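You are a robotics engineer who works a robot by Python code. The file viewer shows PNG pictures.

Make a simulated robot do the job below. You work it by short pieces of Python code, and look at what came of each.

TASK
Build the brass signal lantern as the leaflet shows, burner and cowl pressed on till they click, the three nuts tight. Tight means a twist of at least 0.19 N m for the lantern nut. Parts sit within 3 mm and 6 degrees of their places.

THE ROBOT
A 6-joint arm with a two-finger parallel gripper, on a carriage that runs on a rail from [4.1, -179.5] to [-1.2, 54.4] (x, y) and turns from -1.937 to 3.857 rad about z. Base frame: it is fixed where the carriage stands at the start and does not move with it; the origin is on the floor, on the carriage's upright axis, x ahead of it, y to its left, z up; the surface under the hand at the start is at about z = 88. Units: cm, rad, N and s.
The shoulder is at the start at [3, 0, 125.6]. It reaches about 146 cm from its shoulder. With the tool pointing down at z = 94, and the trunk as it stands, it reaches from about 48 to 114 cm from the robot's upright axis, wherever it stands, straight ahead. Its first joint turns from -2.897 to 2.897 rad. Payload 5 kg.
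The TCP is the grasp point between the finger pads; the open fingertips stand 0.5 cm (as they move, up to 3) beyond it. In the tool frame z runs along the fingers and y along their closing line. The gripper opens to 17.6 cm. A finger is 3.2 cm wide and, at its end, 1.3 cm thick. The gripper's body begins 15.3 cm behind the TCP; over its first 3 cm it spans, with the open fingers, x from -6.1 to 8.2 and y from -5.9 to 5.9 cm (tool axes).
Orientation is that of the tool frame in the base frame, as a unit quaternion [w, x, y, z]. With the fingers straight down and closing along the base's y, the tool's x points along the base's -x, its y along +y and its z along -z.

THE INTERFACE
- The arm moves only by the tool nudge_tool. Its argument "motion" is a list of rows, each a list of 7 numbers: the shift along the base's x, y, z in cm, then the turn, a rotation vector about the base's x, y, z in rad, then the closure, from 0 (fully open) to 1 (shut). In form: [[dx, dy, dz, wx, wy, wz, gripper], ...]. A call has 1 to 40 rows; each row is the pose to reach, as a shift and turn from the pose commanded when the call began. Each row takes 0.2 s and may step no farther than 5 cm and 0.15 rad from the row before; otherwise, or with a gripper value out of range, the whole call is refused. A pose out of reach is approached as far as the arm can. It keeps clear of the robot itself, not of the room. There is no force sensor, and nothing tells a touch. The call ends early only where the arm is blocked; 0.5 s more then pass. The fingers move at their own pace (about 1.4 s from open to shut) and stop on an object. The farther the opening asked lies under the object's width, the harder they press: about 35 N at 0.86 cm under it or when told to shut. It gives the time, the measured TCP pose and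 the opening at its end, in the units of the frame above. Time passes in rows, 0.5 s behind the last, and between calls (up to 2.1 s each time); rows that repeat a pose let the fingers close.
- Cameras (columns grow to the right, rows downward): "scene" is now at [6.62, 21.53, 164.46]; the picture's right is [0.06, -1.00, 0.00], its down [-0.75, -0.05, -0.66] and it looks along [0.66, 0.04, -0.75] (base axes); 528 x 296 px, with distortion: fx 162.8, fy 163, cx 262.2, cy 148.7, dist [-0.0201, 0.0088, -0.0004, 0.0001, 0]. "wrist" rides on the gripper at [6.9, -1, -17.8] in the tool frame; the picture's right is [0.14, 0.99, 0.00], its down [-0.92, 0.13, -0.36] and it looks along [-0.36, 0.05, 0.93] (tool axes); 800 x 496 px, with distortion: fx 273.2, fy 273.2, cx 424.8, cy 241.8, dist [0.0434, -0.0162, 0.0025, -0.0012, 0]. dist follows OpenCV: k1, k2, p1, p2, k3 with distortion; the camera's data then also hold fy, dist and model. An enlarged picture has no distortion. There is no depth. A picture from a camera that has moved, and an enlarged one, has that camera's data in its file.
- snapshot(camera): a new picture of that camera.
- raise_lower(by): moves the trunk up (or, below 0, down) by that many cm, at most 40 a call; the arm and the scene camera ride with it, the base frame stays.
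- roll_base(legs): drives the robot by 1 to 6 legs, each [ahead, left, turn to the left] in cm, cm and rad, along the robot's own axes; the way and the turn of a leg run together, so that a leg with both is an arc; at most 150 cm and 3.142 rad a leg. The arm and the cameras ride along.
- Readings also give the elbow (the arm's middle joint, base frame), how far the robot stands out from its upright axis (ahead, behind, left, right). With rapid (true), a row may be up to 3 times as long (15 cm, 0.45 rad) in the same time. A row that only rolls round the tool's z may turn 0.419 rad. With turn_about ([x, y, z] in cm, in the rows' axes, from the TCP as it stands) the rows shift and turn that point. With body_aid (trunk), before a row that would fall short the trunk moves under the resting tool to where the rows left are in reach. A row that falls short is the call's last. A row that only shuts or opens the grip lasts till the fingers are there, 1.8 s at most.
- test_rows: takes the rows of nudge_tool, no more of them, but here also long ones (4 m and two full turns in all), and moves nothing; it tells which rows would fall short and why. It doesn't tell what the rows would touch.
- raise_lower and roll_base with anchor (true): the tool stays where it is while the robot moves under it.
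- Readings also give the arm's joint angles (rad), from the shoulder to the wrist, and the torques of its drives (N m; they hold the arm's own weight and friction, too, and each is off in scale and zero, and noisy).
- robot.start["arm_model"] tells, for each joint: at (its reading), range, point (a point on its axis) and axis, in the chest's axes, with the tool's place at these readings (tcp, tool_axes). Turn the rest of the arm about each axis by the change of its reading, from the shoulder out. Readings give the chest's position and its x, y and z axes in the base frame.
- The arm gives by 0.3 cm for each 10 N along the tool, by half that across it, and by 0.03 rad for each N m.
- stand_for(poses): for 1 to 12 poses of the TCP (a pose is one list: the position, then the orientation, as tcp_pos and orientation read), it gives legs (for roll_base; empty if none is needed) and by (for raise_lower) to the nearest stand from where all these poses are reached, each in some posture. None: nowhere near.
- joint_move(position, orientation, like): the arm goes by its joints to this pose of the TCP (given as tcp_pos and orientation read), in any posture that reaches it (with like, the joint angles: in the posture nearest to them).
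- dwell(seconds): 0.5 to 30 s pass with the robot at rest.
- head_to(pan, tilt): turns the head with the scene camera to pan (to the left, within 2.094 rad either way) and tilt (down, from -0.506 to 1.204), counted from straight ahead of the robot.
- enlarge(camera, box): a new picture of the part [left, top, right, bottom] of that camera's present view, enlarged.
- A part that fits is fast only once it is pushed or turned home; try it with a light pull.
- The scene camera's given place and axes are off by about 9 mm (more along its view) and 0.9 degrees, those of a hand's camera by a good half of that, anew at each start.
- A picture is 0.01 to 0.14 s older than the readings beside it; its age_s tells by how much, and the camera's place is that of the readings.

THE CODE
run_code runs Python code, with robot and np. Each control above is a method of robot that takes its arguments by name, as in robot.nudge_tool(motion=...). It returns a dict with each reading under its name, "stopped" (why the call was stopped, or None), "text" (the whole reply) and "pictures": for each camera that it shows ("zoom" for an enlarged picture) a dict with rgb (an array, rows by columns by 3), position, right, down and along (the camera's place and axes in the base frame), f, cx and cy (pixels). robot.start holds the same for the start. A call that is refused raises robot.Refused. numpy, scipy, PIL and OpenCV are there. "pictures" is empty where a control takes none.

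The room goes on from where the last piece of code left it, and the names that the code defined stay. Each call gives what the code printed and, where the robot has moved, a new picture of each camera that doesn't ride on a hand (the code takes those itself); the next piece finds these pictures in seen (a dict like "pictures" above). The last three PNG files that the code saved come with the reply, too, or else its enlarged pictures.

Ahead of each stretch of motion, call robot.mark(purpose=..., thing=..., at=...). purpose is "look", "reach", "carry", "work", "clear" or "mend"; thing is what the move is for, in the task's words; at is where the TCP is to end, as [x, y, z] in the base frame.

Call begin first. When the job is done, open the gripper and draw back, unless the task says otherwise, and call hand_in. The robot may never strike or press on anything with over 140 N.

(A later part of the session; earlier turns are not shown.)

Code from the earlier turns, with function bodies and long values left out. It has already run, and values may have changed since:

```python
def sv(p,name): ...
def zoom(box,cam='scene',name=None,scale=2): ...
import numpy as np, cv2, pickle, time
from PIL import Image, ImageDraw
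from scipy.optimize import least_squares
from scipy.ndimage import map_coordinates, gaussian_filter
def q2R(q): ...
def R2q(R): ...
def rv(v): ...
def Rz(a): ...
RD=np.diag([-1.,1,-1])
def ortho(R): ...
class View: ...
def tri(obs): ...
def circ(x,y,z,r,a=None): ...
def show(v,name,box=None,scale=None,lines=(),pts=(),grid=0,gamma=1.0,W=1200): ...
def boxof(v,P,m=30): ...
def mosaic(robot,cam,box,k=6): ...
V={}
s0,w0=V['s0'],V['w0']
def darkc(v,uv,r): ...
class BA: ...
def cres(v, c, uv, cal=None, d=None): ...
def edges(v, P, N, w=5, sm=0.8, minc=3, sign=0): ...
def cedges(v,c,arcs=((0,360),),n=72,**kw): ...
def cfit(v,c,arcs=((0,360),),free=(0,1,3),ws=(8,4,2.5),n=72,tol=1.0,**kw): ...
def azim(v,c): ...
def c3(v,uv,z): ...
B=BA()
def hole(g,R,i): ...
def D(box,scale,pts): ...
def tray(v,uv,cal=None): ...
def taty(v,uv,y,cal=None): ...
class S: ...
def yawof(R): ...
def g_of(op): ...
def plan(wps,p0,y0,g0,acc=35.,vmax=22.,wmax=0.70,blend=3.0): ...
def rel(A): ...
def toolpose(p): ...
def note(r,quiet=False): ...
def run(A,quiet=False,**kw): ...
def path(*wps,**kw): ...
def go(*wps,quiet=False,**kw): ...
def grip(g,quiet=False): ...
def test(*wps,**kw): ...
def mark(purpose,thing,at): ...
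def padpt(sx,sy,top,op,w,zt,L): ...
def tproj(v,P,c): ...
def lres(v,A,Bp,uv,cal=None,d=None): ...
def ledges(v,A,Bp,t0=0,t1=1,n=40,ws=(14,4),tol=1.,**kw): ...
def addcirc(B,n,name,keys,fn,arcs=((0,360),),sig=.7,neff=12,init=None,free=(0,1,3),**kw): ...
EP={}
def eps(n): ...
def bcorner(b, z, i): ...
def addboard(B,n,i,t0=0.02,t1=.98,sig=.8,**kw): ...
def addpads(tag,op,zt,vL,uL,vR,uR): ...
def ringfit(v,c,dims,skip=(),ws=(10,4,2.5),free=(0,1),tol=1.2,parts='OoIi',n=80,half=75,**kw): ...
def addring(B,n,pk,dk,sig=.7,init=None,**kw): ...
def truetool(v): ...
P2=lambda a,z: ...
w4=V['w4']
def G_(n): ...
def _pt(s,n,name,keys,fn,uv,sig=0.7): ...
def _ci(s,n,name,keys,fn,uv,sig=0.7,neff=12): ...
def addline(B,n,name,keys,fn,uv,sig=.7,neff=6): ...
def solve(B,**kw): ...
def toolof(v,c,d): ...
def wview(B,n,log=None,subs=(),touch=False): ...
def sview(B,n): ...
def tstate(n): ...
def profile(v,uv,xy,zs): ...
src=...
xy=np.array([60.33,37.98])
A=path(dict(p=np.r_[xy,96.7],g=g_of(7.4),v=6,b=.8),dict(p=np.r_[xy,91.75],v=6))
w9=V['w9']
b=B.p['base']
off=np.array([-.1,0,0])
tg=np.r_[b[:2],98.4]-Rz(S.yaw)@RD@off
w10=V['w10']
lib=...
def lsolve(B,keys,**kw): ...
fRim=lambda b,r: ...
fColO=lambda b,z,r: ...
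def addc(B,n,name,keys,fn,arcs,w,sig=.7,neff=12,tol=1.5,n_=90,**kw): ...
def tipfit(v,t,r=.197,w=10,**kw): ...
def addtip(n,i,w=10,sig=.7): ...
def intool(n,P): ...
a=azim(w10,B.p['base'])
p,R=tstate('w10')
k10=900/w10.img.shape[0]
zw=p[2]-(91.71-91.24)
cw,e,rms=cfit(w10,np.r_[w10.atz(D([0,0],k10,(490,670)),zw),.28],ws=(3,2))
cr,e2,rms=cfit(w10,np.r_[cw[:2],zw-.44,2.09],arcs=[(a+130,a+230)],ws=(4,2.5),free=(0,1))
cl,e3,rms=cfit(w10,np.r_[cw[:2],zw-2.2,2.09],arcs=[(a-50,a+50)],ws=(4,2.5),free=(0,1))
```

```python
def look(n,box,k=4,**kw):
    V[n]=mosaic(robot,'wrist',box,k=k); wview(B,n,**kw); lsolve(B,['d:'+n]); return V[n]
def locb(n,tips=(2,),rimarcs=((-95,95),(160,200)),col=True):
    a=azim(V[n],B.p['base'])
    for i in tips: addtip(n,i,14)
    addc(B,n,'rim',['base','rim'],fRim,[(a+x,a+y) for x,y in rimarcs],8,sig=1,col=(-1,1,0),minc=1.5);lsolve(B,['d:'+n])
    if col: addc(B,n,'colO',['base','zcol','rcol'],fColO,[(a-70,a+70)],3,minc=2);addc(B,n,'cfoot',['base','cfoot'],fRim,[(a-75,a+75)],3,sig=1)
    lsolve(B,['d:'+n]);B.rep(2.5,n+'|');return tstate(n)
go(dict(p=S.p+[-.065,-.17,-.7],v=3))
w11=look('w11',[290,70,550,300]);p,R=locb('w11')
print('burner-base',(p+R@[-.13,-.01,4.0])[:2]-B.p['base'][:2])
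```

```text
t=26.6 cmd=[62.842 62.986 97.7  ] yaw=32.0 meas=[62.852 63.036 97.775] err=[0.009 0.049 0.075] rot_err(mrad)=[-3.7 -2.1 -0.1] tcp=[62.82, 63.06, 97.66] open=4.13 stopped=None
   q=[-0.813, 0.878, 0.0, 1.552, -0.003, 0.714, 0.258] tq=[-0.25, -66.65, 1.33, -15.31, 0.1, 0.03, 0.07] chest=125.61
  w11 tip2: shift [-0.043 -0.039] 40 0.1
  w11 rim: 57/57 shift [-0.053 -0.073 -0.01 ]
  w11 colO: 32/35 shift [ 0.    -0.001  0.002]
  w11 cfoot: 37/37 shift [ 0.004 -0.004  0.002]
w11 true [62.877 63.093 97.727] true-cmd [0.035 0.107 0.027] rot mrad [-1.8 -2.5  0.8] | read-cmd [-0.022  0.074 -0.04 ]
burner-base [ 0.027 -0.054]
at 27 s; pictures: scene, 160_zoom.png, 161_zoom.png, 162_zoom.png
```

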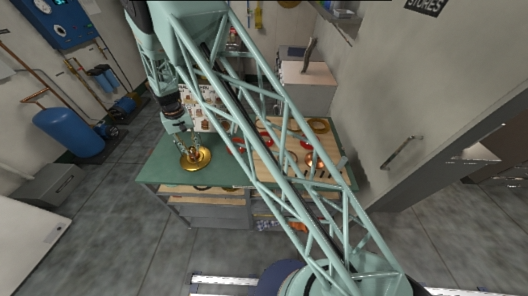

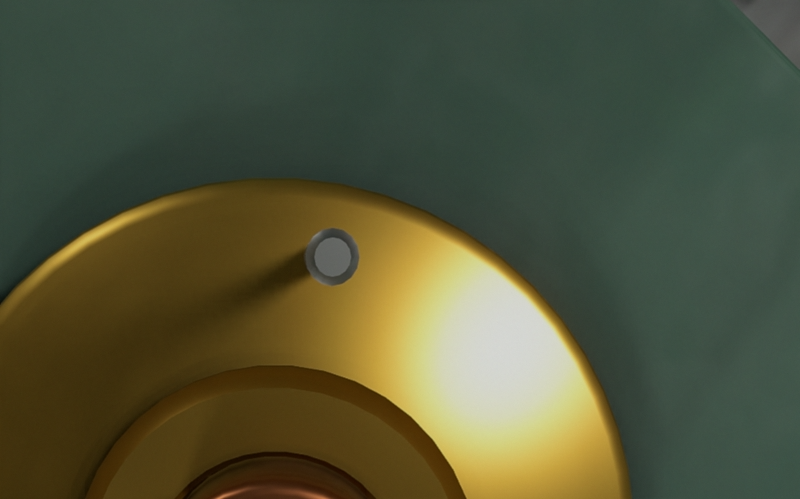

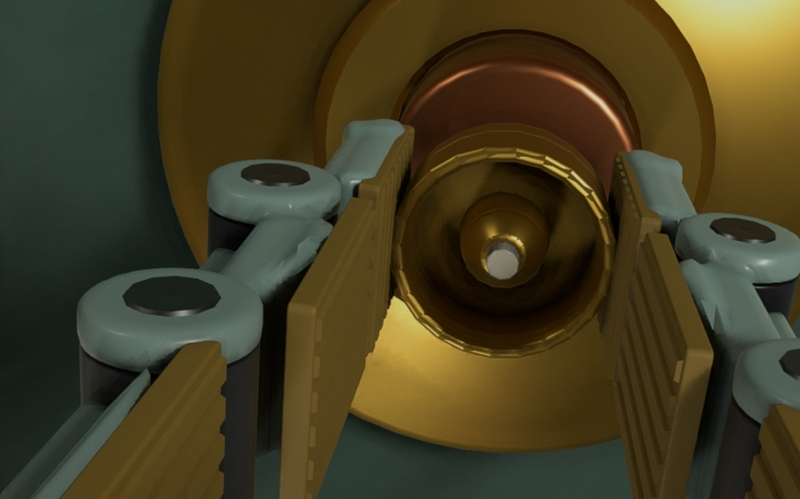

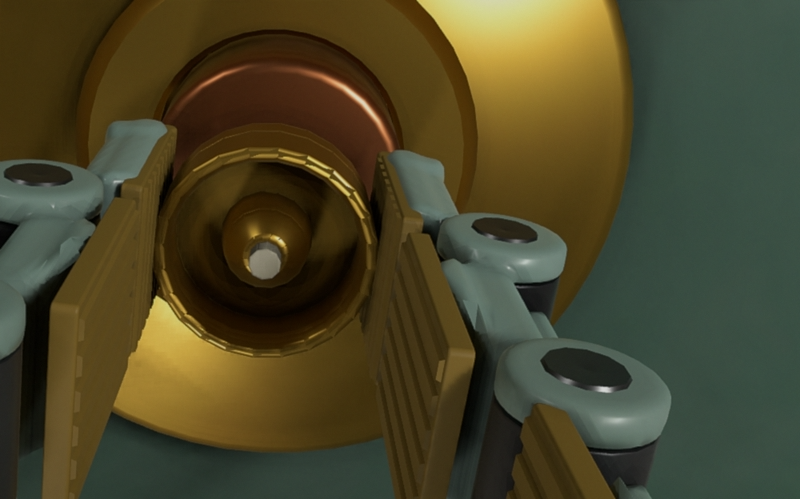

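```python
mark('work','burner',np.r_[S.p[:2],95.85])
go(dict(p=np.r_[S.p[:2]+[-.01,.03],95.85],v=2.5))
def wick(n,zt):
    v=V[n];p,R=truetool(v); P=p+R@[-.134,-.011,zt]
    c,e,rms=cfit(v,np.r_[P,.293],ws=(12,4,2),free=(0,1,3)); cr,e2,rms2=cfit(v,np.r_[c[:2],c[2]-.44,2.09],arcs=[(a+130,a+230)],ws=(4,2.5),free=(0,1))
    print('wick',c,intool(n,c),'rim',intool(n,cr)); return e,e2
w12=look('w12',[290,70,550,300],touch=True);p,R=locb('w12');e=wick('w12',.47)
V['s6']=mosaic(robot,'scene',[160,125,248,174]);sview(B,'s6')
show(w12,'a.png',pts=eps('w12')+list(e),gamma=.7);show(V['s6'],'b.png',box=[130,70,300,220],gamma=.8)
```

```text
t=27.7 cmd=[62.832 63.016 95.85 ] yaw=32.0 meas=[62.788 63.111 96.776] err=[-0.044  0.095  0.926] rot_err(mrad)=[-3.2 -0.1 -0.6] tcp=[62.78, 63.14, 96.56] open=4.13 stopped=None
   q=[-0.813, 0.89, 0.0, 1.55, -0.003, 0.703, 0.258] tq=[0.06, -54.86, 1.42, -10.96, 0.16, -0.86, 0.03] chest=125.63
  w12 tip2: shift [-0.036  0.016] 40 0.14
  w12 rim: 57/57 shift [-0.052 -0.001 -0.003]
  w12 colO: 32/35 shift [0.003 0.001 0.003]
  w12 cfoot: 37/37 shift [ 0.003 -0.004  0.002]
w12 true [62.825 63.12  96.65 ] true-cmd [-0.007  0.104  0.8  ] rot mrad [-2.5 -1.1  0.3] | read-cmd [-0.052  0.124  0.71 ]
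wick [62.946 63.18  96.18   0.293] [-0.135 -0.012  0.47 ] rim [-0.159  0.019  0.91 ]
at 28 s; pictures: scene, a.png, b.png
```

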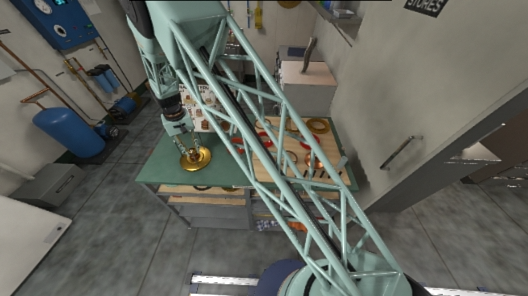

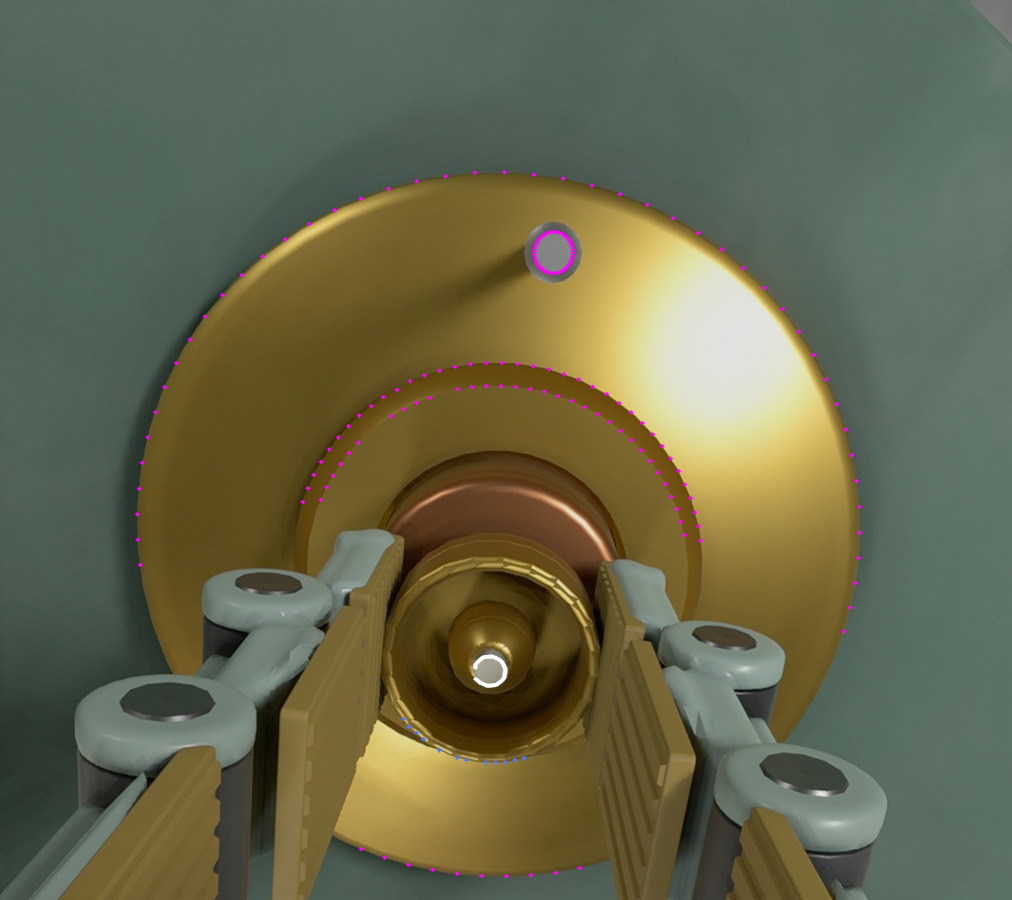

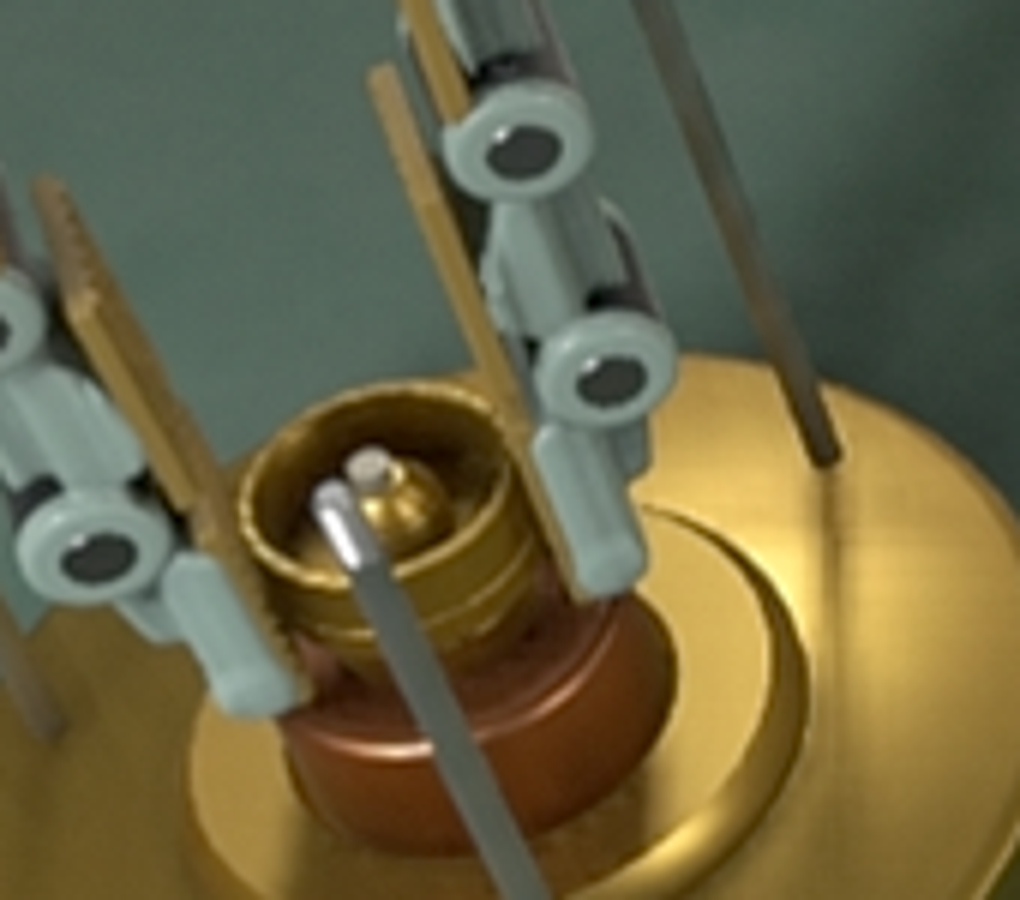

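```python
xy=S.p[:2].copy()
mark('work','burner',np.r_[xy,97.15])
A=np.array([np.r_[xy,z,S.yaw,S.g] for z in (95.6,95.4,95.4,96.1,96.7,97.05,97.15)])
run(A)
w13=look('w13',[290,70,550,300],touch=True);p,R=locb('w13');e=wick('w13',.47)
V['s7']=mosaic(robot,'scene',[160,125,248,174]);sview(B,'s7')
im=Image.new('RGB',(1500,1200))
for i,n in enumerate(('w12','w13')): im.paste(show(V[n],None,box=[350,420,680,680],gamma=.7,W=750),(750*i,0))
for i,n in enumerate(('s6','s7')): im.paste(show(V[n],None,box=[160,120,280,216],gamma=.7,W=750),(750*i,600))
im.save('a.png')
```

```text
t=29.5 cmd=[62.832 63.016 97.15 ] yaw=32.0 meas=[62.821 63.141 97.198] err=[-0.011  0.125  0.048] rot_err(mrad)=[-2.2 -1.4 -0.5] tcp=[62.89, 63.23, 97.22] open=4.13 stopped=None
   q=[-0.813, 0.883, 0.0, 1.552, -0.003, 0.709, 0.258] tq=[-0.05, -68.71, 1.3, -15.76, 0.16, -0.05, -0.04] chest=125.61
  w13 tip2: shift [0.038 0.083] 40 0.2
  w13 rim: 57/57 shift [0.047 0.084 0.018]
  w13 colO: 32/35 shift [0.005 0.004 0.005]
  w13 cfoot: 36/37 shift [ 0.004 -0.003  0.002]
w13 true [62.823 63.113 97.159] true-cmd [-0.009  0.097  0.009] rot mrad [-2.3 -1.6  0.3] | read-cmd [0.058 0.214 0.07 ]
wick [62.96  63.187 96.689  0.294] [-0.155 -0.009  0.47 ] rim [-0.185 -0.007  0.91 ]
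at 29 s; pictures: scene, a.png
```

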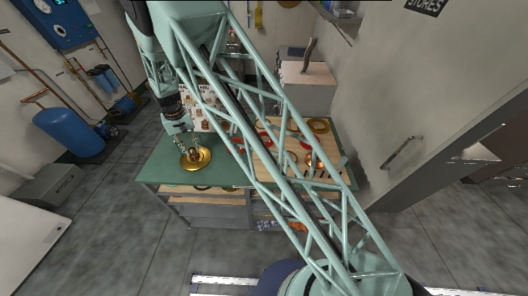

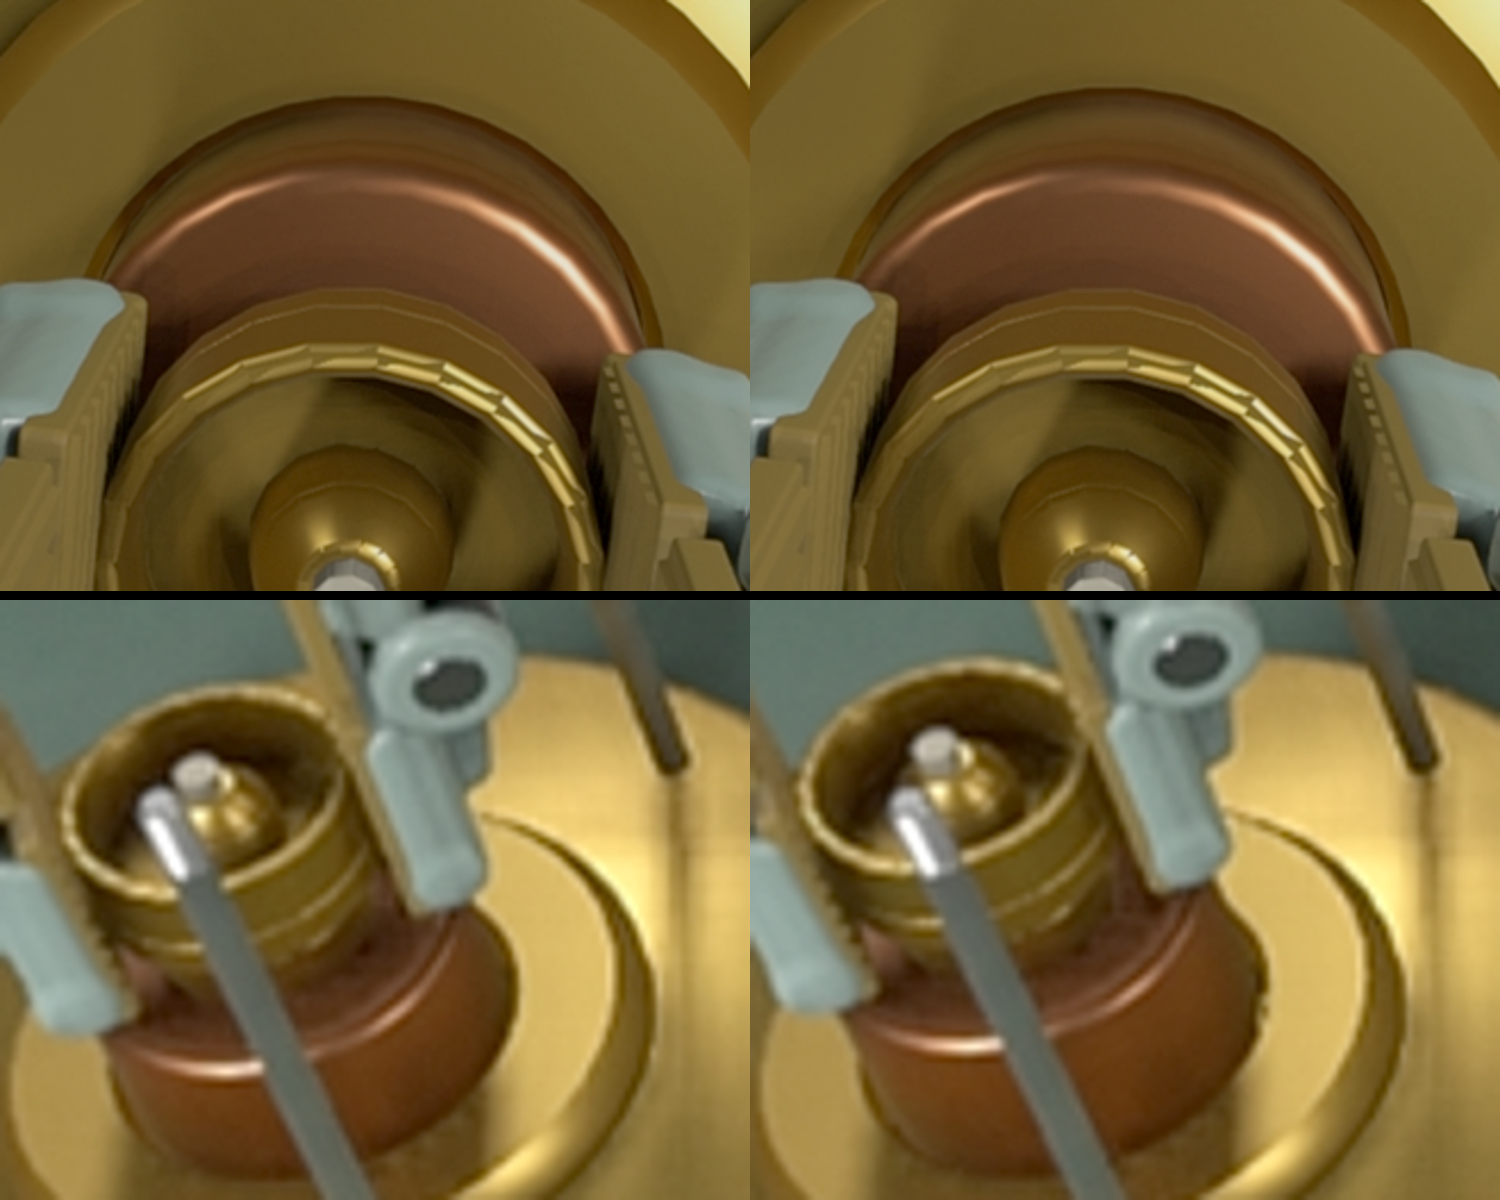

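```python
solve(B);B.pr('c:','z','R','r','ba','cf','g','f')
vv=View('scene',robot.enlarge(camera='scene',box=[160,75,248,124])['pictures']['zoom']);show(vv,'c.png',grid=50,scale=2)
show(w4,'a.png',box=[110,160,720,690],grid=50,gamma=.6)
show(w0,'b.png',box=[500,940,920,1340],grid=50,gamma=.6)
```

```text
cost 217.2 its 2
c:scene [ 0.3054  0.1888 -0.939   0.004   0.0106 -0.0104] +- [0.1027 0.1184 0.1195 0.0009 0.0009 0.0007]
c:wrist [ 0.7097 -0.0177 -0.5346 -0.002  -0.0032  0.012 ] +- [0.0205 0.0538 0.144  0.0009 0.0009 0.0008]
zsp [94.277] +- [0.156]
Rrod [7.399] +- [0.011]
guard [96.614  3.123 90.379  0.024] +- [0.077 0.037 0.161 0.002]
znut [89.856] +- [0.16]
zboard [88.505] +- [0.16]
base [ 62.97   63.205 103.097  -0.493] +- [0.038 0.034 0.164 0.002]
zfoot [89.237] +- [0.171]
f17 [17.606  0.559] +- [0.065 0.137]
fount [51.165 14.859] +- [0.048 0.044]
zspig [92.727] +- [0.161]
zwick [91.248] +- [0.162]
f9 [9.172 2.832] +- [0.044 0.144]
gA [65.94   8.884 89.761] +- [0.051 0.03  0.158]
gdim [6.08  5.032 0.351] +- [0.008 0.007 0.015]
gB [97.382 25.358 88.859] +- [0.081 0.037 0.161]
guarddim [8.295 6.492 0.599] +- [0.016 0.015 0.028]
zcol [90.125] +- [0.162]
rcol [3.113 4.56 ] +- [0.006 0.007]
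rim [88.896  8.989] +- [0.165 0.017]
cfoot [89.41   4.987] +- [0.166 0.009]
at 29 s; pictures: c.png, a.png, b.png
```

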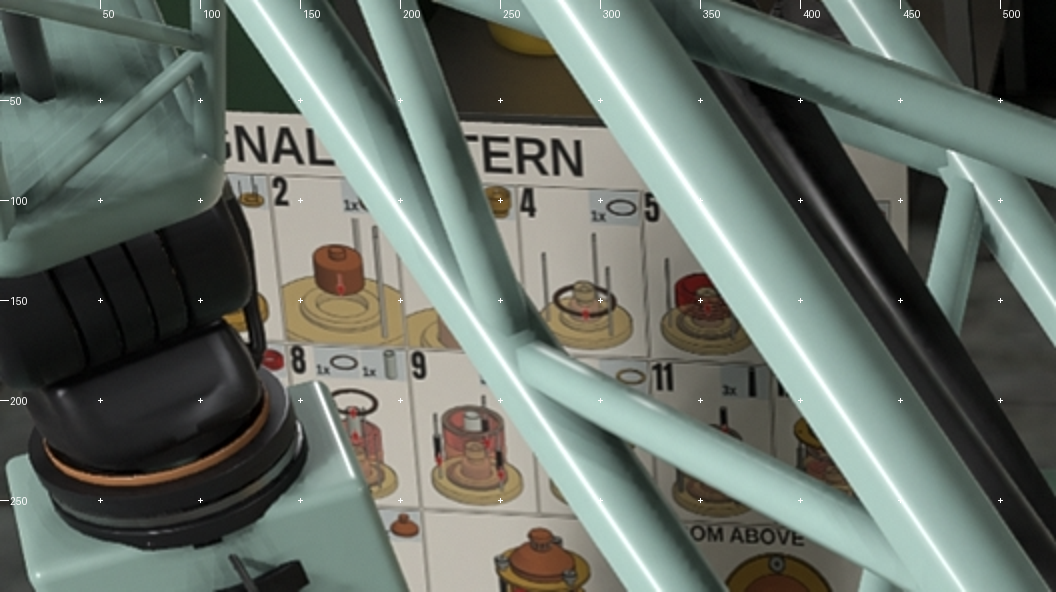

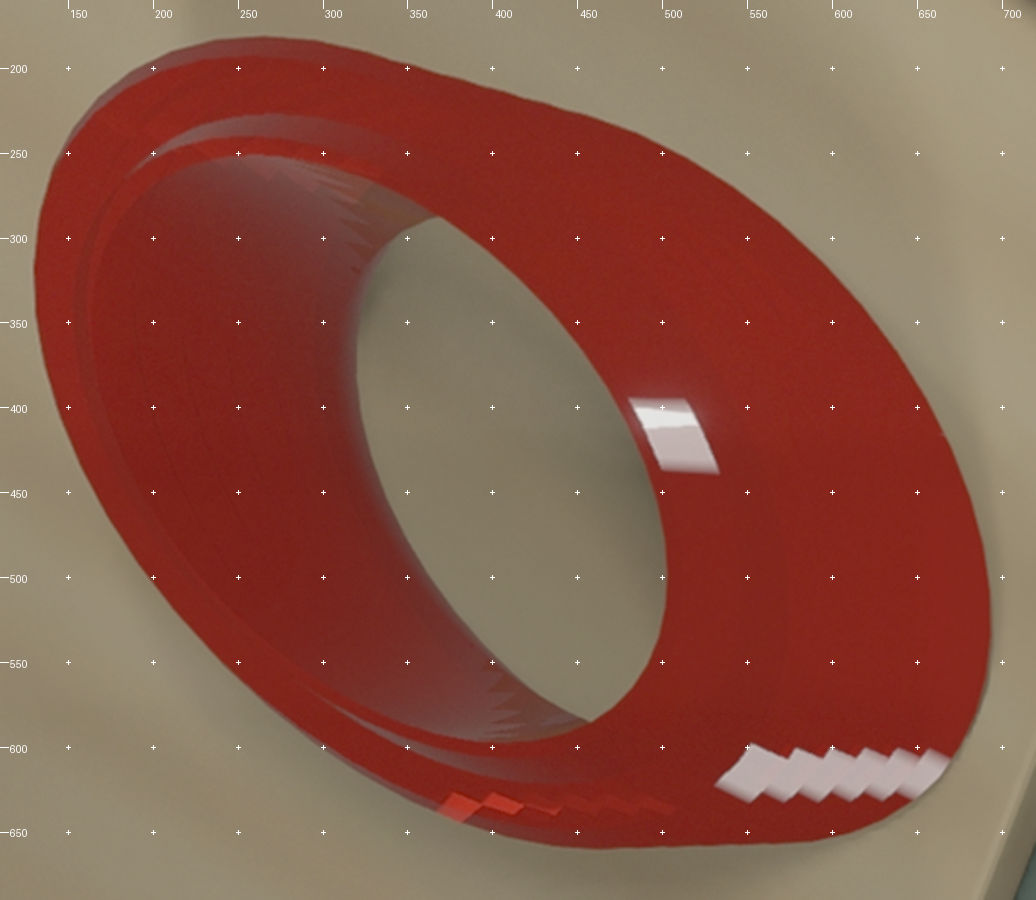

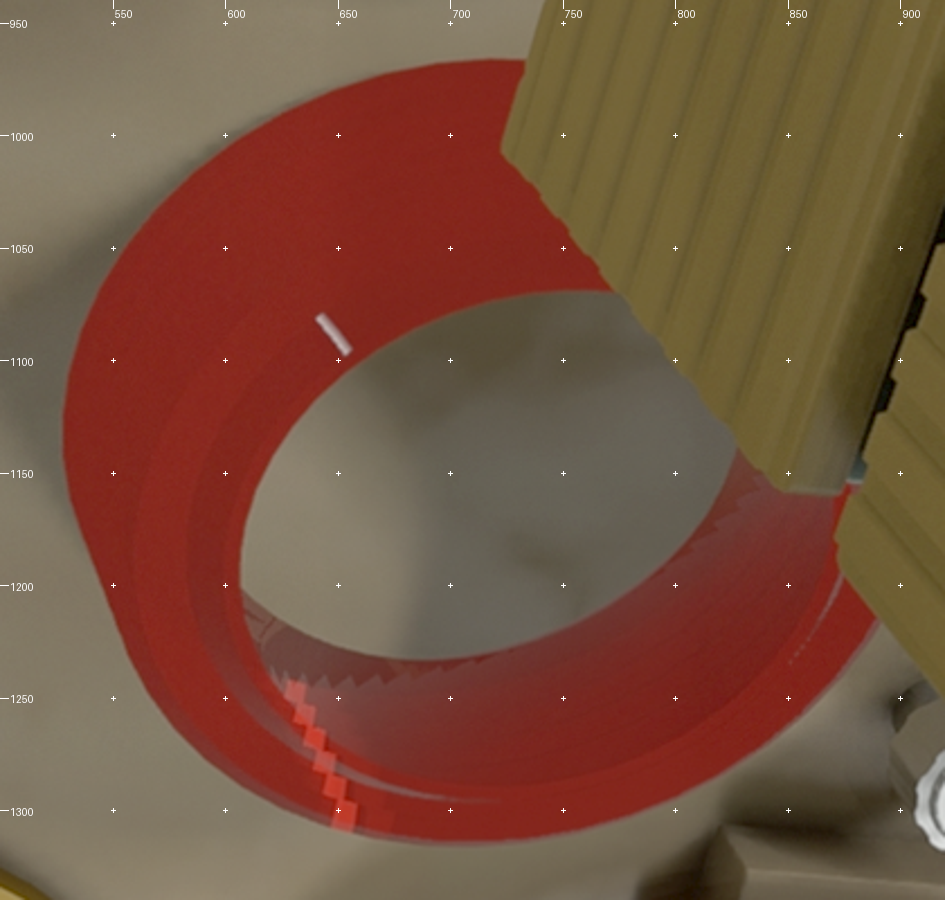

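```python
o,d=vv.ray(D([0,0],2,(906,127))); print('leaflet top right',o+d*(43.8-o[1])/d[1])
ka=900/530
print(c3(w4,D([110,160],ka,[(480,247),(570,345),(640,470),(666,590),(630,690)]),92.3))
def lensarcs(v,c,r):
    a=azim(v,c); dist=np.linalg.norm(v.pose()[0][:2]-c[:2]); h=np.degrees(np.arccos(min(1,r/dist))); return a,h
RED=(1,-1,-.3)
def addlens(n,k,ws=(8,3),parts='IiOo',skip=(),sig=.7,m=25):
    v=V[n]
    for part in parts:
        j={'I':0,'i':2,'O':4,'o':6}[part]; fn=lambda p,d,j=j:[p[0],p[1],d[j],d[j+1]]
        c=np.array(fn(B.p[k],B.p[k+'d'])); a,h=lensarcs(v,c,c[3])
        arc={'I':(a-h+m+5,a+h-m-5),'i':(a+h+m+15,a+360-h-m-15),'O':(a+h+m,a+360-h-m),'o':(a-h+m-10,a+h-m+10)}[part]
        if arc[1]-arc[0]<15: continue
        col=np.array(RED)*(1 if part in'Ii' else -1)
        cc,e,rms=cfit(v,c,[arc],ws=ws,free=(0,1),col=col,minc=2.5,tol=1.5,n=100)
        print(' ',n,k,part,cc[:2]-c[:2],len(e),round(rms,2))
        if len(e)>=6: B.ci(n,k+part,[k,k+'d'],fn,e,sig,6); EP.setdefault(n,{})[k+part]=e
for k,xy,z0 in(('red1',[79.7,23.5],88.5),('red2',[79.6,-7.0],88.5),('org',[73.3,40.9],87.7)):
    B.par(k,xy);B.par(k+'d',[z0+4.3,4.3,z0+.5,4.3,z0+3.7,5.8,z0+.3,6.0]); B.prior(k+'d',B.p[k+'d'],[1,.5,1,.5,1,.5,1,.5])
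def lines_(k): 
    p=B.p[k];d=B.p[k+'d']; return [circ(p[0],p[1],d[j],d[j+1]) for j in(0,2,4,6)]
show(w4,'a.png',box=[110,160,1320,880],lines=lines_('red1')+[[[0,0],[0,0]]]*2+lines_('org'),gamma=.6)
show(s0,'b.png',box=[540,140,1140,320],lines=lines_('red1')+[[[0,0],[0,0]]]*2+lines_('org')+[[[0,0],[0,0]]]*2+lines_('red2'),gamma=.6,W=1600)
show(w0,'c.png',box=[500,940,920,1340],lines=lines_('red2'),gamma=.6)
```

```text
leaflet top right [104.445  43.8   113.33 ]
[80.074 22.756 92.3    4.5  ]
at 29 s; pictures: a.png, b.png, c.png
```

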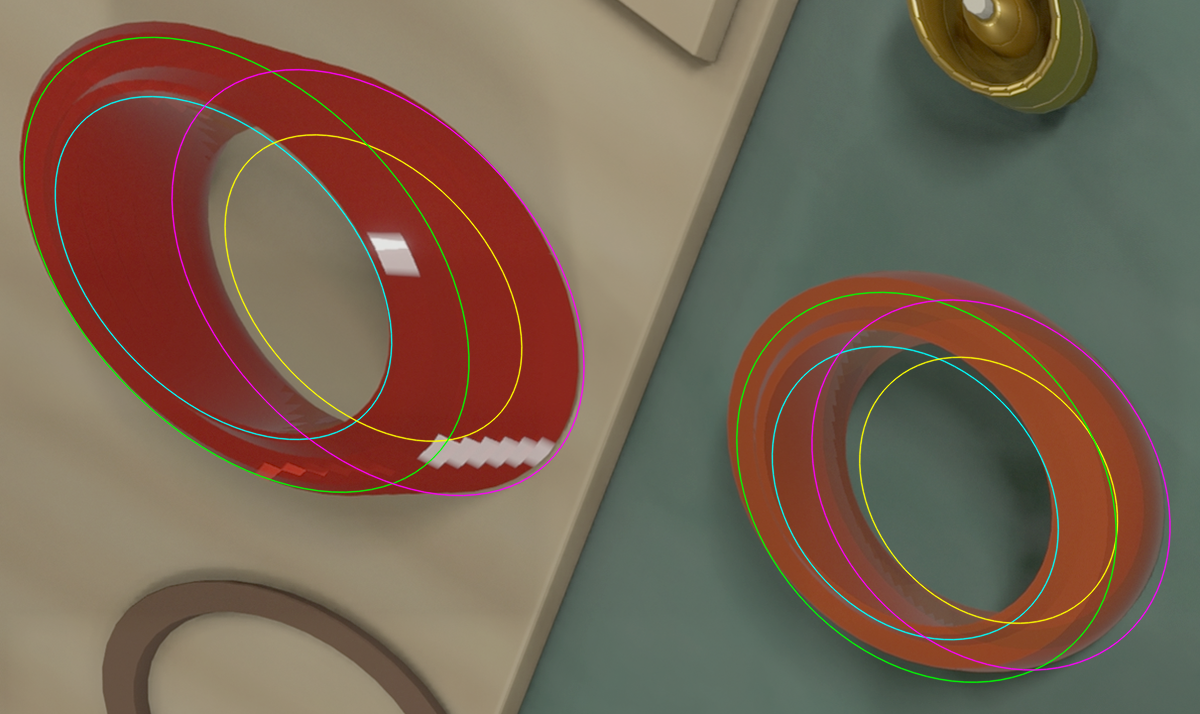

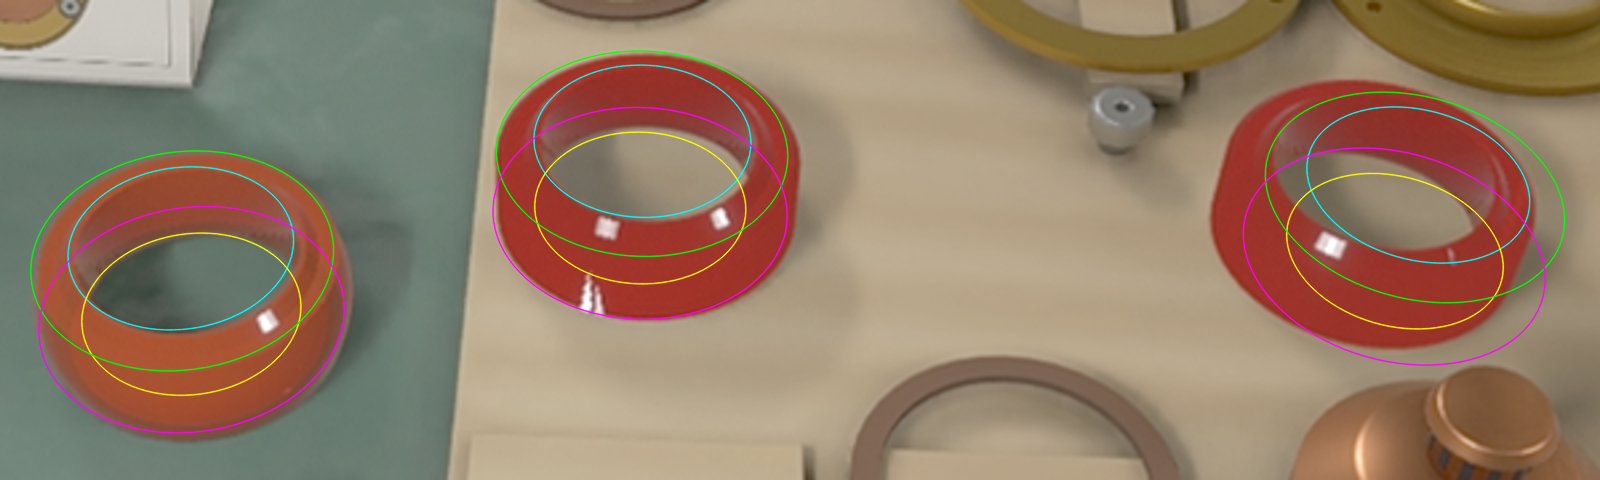

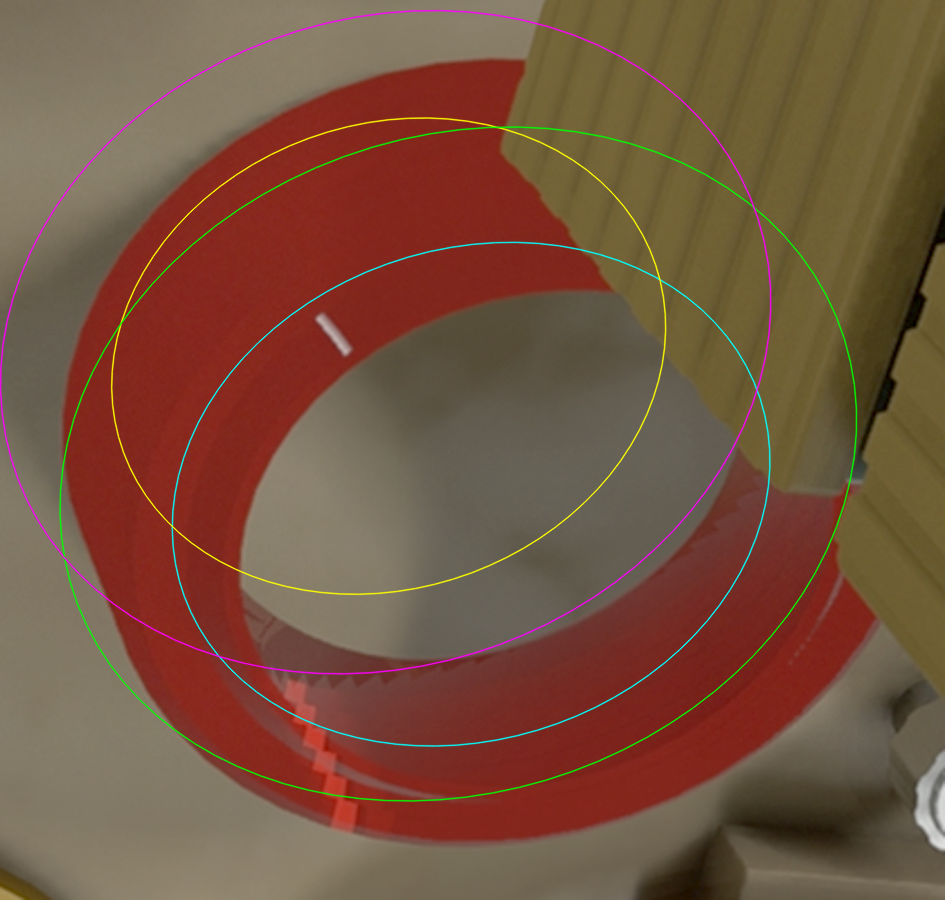

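```python
B.p['red1'][:]=[79.65,23.25];B.p['red2'][:]=[81.1,-6.0];B.p['org'][:]=[73.15,40.6]
for k in('red1','red2'): B.p[k+'d'][:]=[92.7,4.35,89.1,4.35,92.1,6.0,88.7,6.05]
B.p['orgd'][:]=[91.9,4.35,88.3,4.35,91.3,5.9,88.6,6.1]
views={'red1':['s0','w4'],'red2':['s0','w0'],'org':['s0','w1','w4']}
for rep in range(2):
  for k,ns in views.items():
    for n in ns: addlens(n,k,ws=((5,2.5) if n=='s0' else (14,5,3)) if rep==0 else (4,2.5),sig=.5 if n=='s0' else 1,parts='IiOo' if k!='org' else 'IiO')
    lsolve(B,[k,k+'d'])
  B.pr('red','org')
show(w4,'a.png',box=[110,160,1320,880],lines=lines_('red1')+[[[0,0],[0,0]]]*2+lines_('org'),gamma=.6)
show(w0,'c.png',box=[500,940,920,1340],lines=lines_('red2'),gamma=.6);B.rep(3)
```

```text
s0 red1 I [ 0.032 -0.004] 31 0.25
  s0 red1 i [0.288 0.029] 29 0.39
  s0 red1 O [-0.23   0.002] 38 0.08
  s0 red1 o [0.127 0.003] 37 0.2
  w4 red1 I [0.021 0.013] 30 0.24
  w4 red1 i [ 0.044 -0.056] 14 0.55
  w4 red1 O [-0.115  0.19 ] 33 0.62
  w4 red1 o [ 0.076 -0.053] 34 0.47
  s0 red2 I [-0.734  0.181] 31 0.28
  s0 red2 i [-0.492  0.127] 29 0.45
  s0 red2 O [-0.984  0.276] 38 0.15
  s0 red2 o [-0.638  0.156] 39 0.13
  w0 red2 I [-0.767  0.24 ] 25 0.17
  w0 red2 i [-0.531  0.434] 31 0.69
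  w0 red2 O [-0.897  0.066] 28 0.43
  w0 red2 o [-0.731  0.242] 27 0.19
  s0 org I [0.131 0.07 ] 31 0.12
  s0 org i [0.03  0.076] 29 0.31
  s0 org O [-0.011  0.032] 38 0.29
  w1 org I [0.089 0.196] 28 0.14
  w1 org i [-0.214  0.002] 18 0.72
  w1 org O [0.078 0.218] 38 0.58
  w4 org I [-0.04  -0.139] 27 0.17
  w4 org i [-0.037 -0.14 ] 33 0.17
  w4 org O [-0.095 -0.058] 32 0.63
red1 [79.666 23.263] +- [0.02 0.02]
red1d [92.666  4.316 88.547  5.067 91.907  6.031 88.842  6.079] +- [0.068 0.054 0.127 0.138 0.044 0.038 0.059 0.037]
red2 [80.303 -5.796] +- [0.026 0.014]
red2d [92.766  4.347 89.169  4.582 91.858  6.066 88.921  6.096] +- [0.099 0.067 0.111 0.091 0.07  0.059 0.088 0.047]
org [72.997 40.605] +- [0.014 0.01 ]
orgd [92.13   4.295 88.013  4.676 91.658  5.721 88.     6.   ] +- [0.042 0.03  0.044 0.038 0.038 0.033 1.    0.5  ]
  s0 red1 I [ 0.007 -0.017] 31 0.25
  s0 red1 i [0.042 0.001] 27 0.43
  s0 red1 O [-0.071 -0.006] 38 0.1
  s0 red1 o [ 0.026 -0.013] 37 0.18
  w4 red1 I [0.005 0.005] 30 0.1
  w4 red1 i [-0.005 -0.001] 26 0.34
  w4 red1 O [-0.01  -0.011] 35 0.63
  w4 red1 o [0.005 0.009] 34 0.16
  s0 red2 I [-0.004  0.001] 31 0.28
  s0 red2 i [-0.015  0.014] 29 0.22
  s0 red2 O [0.005 0.003] 38 0.22
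  s0 red2 o [0.019 0.003] 39 0.03
  w0 red2 I [-0.009  0.005] 25 0.15
  w0 red2 i [-0.004  0.027] 28 0.46
  w0 red2 O [ 0.015 -0.018] 30 0.52
  w0 red2 o [-0.012  0.003] 27 0.11
  s0 org I [ 0.026 -0.01 ] 31 0.12
  s0 org i [0.086 0.062] 28 0.34
  s0 org O [-0.005 -0.013] 38 0.07
  w1 org I [-0.002 -0.004] 28 0.15
  w1 org i [-0.081  0.051] 20 0.55
  w1 org O [-0.012  0.021] 41 0.32
  w4 org I [-0.008 -0.004] 27 0.08
  w4 org i [ 0.002 -0.069] 19 0.58
  w4 org O [-0.015 -0.   ] 43 0.26
red1 [79.667 23.262] +- [0.019 0.02 ]
red1d [92.666  4.316 88.6    5.013 91.906  6.032 88.842  6.08 ] +- [0.068 0.055 0.089 0.087 0.044 0.038 0.058 0.037]
red2 [80.301 -5.795] +- [0.026 0.014]
red2d [92.768  4.347 89.153  4.599 91.861  6.063 88.923  6.095] +- [0.099 0.066 0.116 0.095 0.072 0.061 0.086 0.046]
org [72.98  40.609] +- [0.014 0.01 ]
orgd [92.127  4.283 87.897  4.815 91.653  5.734 88.     6.   ] +- [0.041 0.029 0.05  0.045 0.033 0.027 1.    0.5  ]
   prior:c:wrist 6 3.38 [ 2.366 -0.059 -1.188 -0.335 -0.525  1.999]
   pad9-1 8 3.41 
   pad91 8 4.47 
   pad17-1 8 3.32 
   pad171 8 3.59
at 29 s; pictures: a.png, c.png
```

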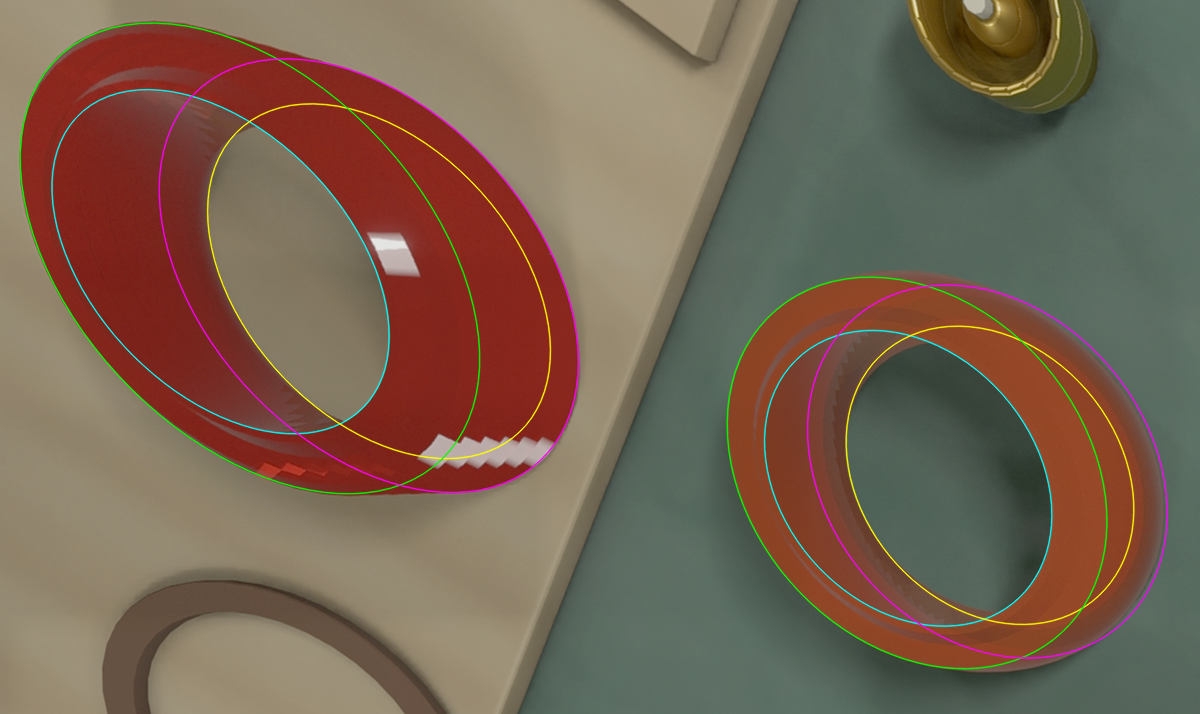

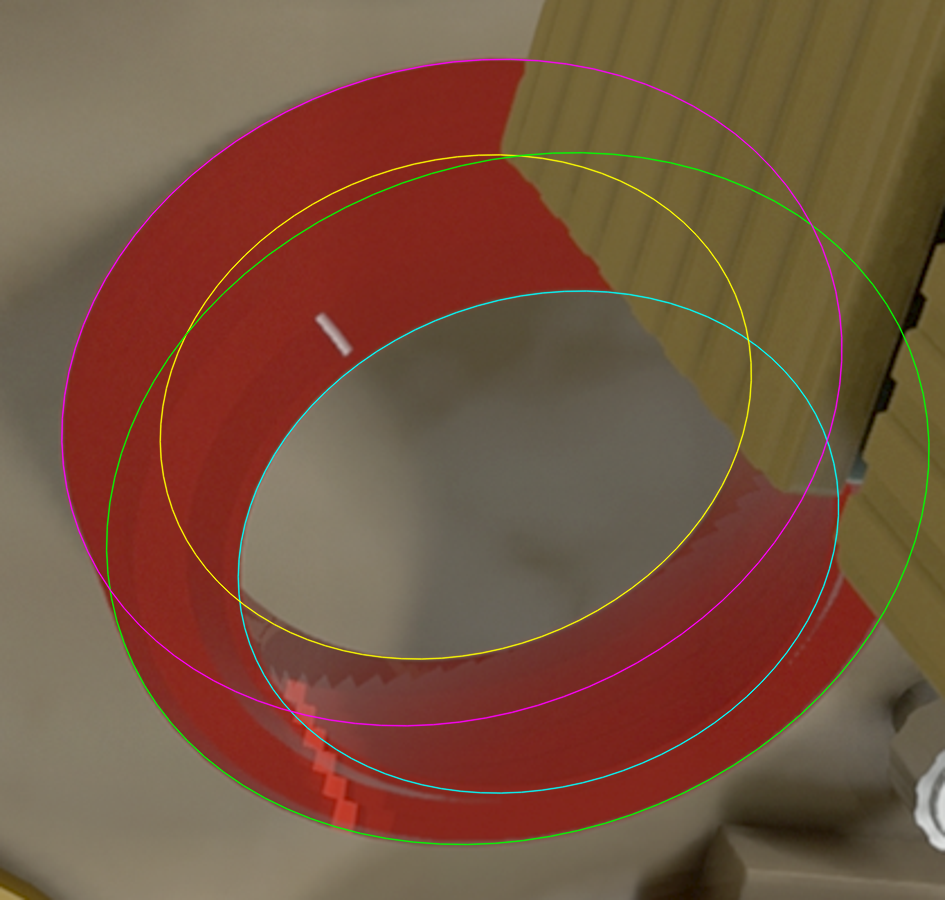

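```python
def ztip(op): return 3.0-(8.4-np.sqrt(8.4**2-(op/2-2.87)**2))
mark('carry','burner',np.r_[S.p[:2],96.6])
run([np.r_[S.p[:2],96.8,S.yaw,S.g],np.r_[S.p[:2],96.6,S.yaw,S.g]],quiet=True)
mark('clear','burner',np.r_[S.p[:2],109])
grip(g_of(5.8),quiet=True)
g=B.p['gB'][:2]
mark('reach','lower gasket',np.r_[g,90.9])
A=path(dict(p=np.r_[S.p[:2],109.5],b=2.5),dict(p=[66,52,109.5],b=3),dict(p=[76,33,107],g=g_of(14.4),b=8),dict(p=np.r_[g,101],b=4),dict(p=np.r_[g,92.2],v=9))
print(len(A)); run(A)
w14=look('w14',[290,130,560,340]);show(w14,'a.png',lines=[circ(*B.p['gB'],6.08),[bcorner(B.p['board'],B.p['zboard'],i) for i in (1,2)],[bcorner(B.p['board'],B.p['zboard'],2),bcorner(B.p['board'],B.p['zboard'],2)*.7+.3*bcorner(B.p['board'],B.p['zboard'],3)]],gamma=.8,grid=100);sv(S.w,'w.png')
```

```text
24
t=36.1 cmd=[97.382 25.358 92.2  ] yaw=32.0 meas=[97.164 25.274 91.976] err=[-0.218 -0.085 -0.224] rot_err(mrad)=[2.5 4.8 3.2] tcp=[97.35, 25.41, 92.04] open=14.42 stopped=None
   q=[-0.262, 1.073, 0.0, 1.208, 0.003, 0.864, -0.304] tq=[-0.51, -76.21, 1.64, -17.41, 0.26, 0.05, -0.12] chest=125.61
at 36 s; pictures: scene, a.png, w.png
```

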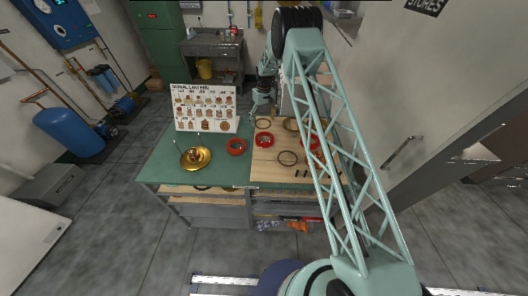

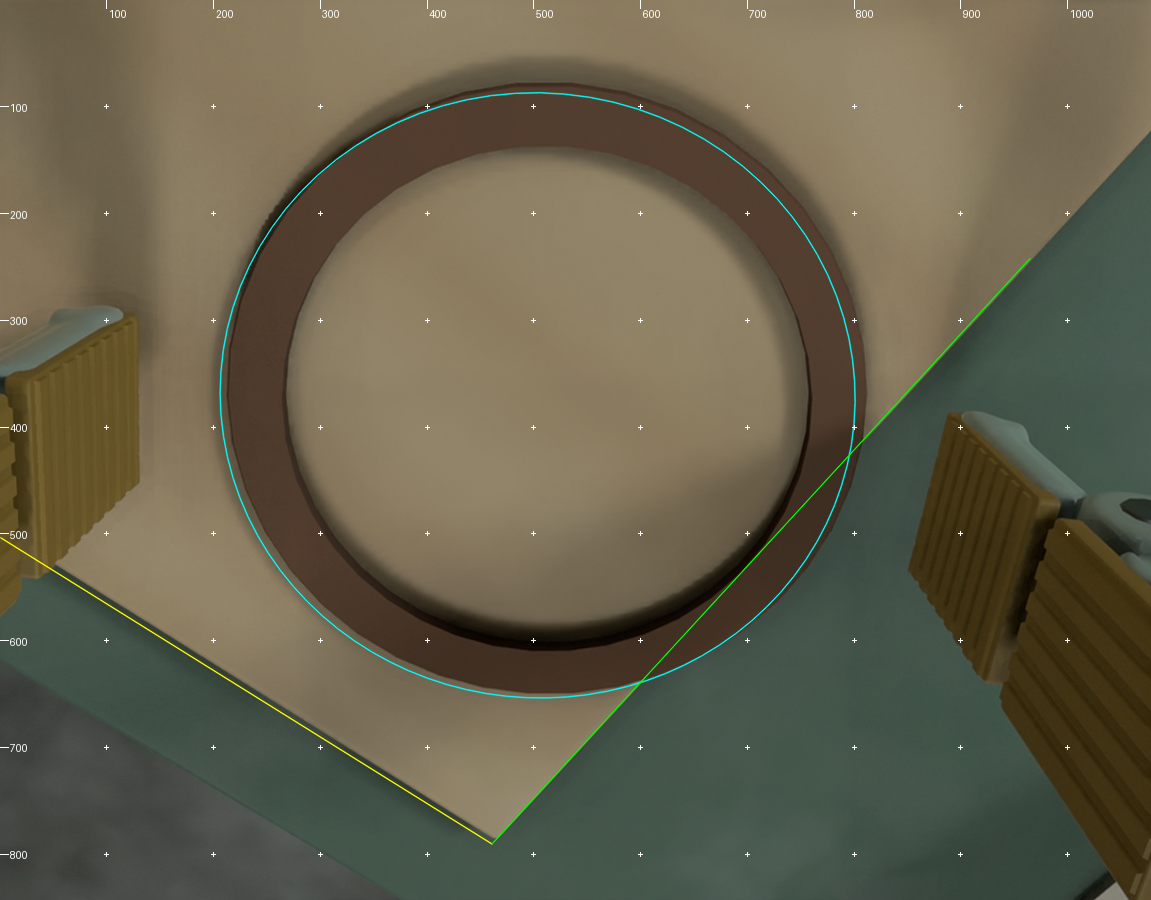

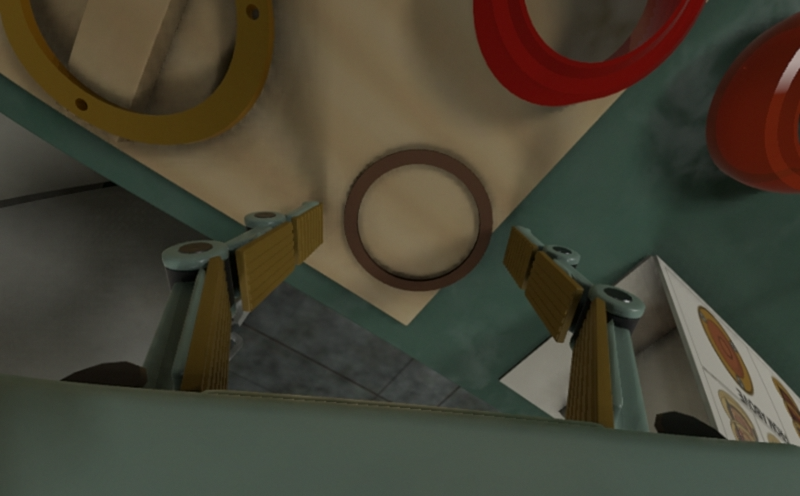

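```python
k14=900/w14.img.shape[0]
addring(B,'w14','gB','gdim',ws=(12,5,3),sig=1.2,tol=2);lsolve(B,['d:w14'])
addboard(B,'w14',1,.80,.995,ws=(6,));addboard(B,'w14',2,.005,.33,ws=(6,))
V['w14g']=mosaic(robot,'wrist',[30,0,290,150],k=3);V['w14g'].grp='w14';lsolve(B,['d:w14'])
vg=V['w14g']
for i in range(3):
    u=vg.proj(hole(B.p['guard'],B.p['Rrod'],i))
    if 20<u[0]<vg.img.shape[1]-20 and 20<u[1]<vg.img.shape[0]-20:
        c,e,rms=cfit(vg,np.r_[hole(B.p['guard'],B.p['Rrod'],i),.36],ws=(6,3,2),n=40);print(i,c,c[:3]-hole(B.p['guard'],B.p['Rrod'],i),rms)
        B.pt('w14g','g%d'%i,['guard','Rrod'],lambda g,R,i=i:hole(g,R,i),vg.proj(c[:3]),1);EP.setdefault('w14g',{})['g%d'%i]=e
addpads('14',14.42,1.8,w14,D([0,0],k14,[(137,318),(139,485),(30,382),(42,577)]),w14,D([0,0],k14,[(948,415),(908,571),(1042,502),(985,679)]))
solve(B);B.pr('c:w','f','gB','gdim','zb');p,R=tstate('w14');B.rep(2.5,'w14');print(ztip(14.42))
V['s8']=mosaic(robot,'scene',[240,95,300,140]);sview(B,'s8');lsolve(B,['d:s8'])
tips=[p+R@padpt(sx,sy,0,14.42,3.1,B.p['f14'][1],4.16) for sx in(1,-1) for sy in(1,-1)];print(np.array(tips))
show(V['s8'],'a.png',box=[120,0,420,270],pts=[tips]);show(vg,'b.png',pts=eps('w14g'),gamma=.7)
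```

```text
w14 gB [97.153 25.432 88.859] [-0.229  0.073  0.   ] {'O': (56, 0.7), 'o': (11, 1.4), 'I': (17, 0.9), 'i': (52, 1.1)}
w14 board 1 40 [-1.6 -1.4]
w14 board 2 26 [1.3 2.6]
0 [104.031   3.423  90.379   0.368] [0.021 0.123 0.   ] 0.08468111339492737
1 [92.844  9.516 90.379  0.37 ] [0.081 0.076 0.   ] 0.27626793350332984
cost 301.7 its 4
c:wrist [ 0.7121 -0.0139 -0.5525 -0.0017 -0.0034  0.0123] +- [0.0188 0.0489 0.1257 0.0008 0.0008 0.0007]
zboard [88.574] +- [0.137]
f17 [17.619  0.554] +- [0.058 0.125]
fount [51.137 14.869] +- [0.042 0.042]
f9 [9.182 2.832] +- [0.041 0.133]
gdim [6.073 5.029 0.356] +- [0.007 0.006 0.013]
gB [97.253 25.36  88.954] +- [0.056 0.031 0.137]
f14 [14.457  1.733] +- [0.059 0.134]
w14 true [97.41  25.332 92.032] true-cmd [ 0.028 -0.026 -0.168] rot mrad [2.5 3.1 3.5] | read-cmd [-0.032  0.052 -0.16 ]
1.7919677418631403
[[ 92.251  30.612  90.327]
 [ 99.935  18.41   90.273]
 [ 94.874  32.264  90.323]
 [102.558  20.061  90.269]]
at 36 s; pictures: a.png, b.png
```

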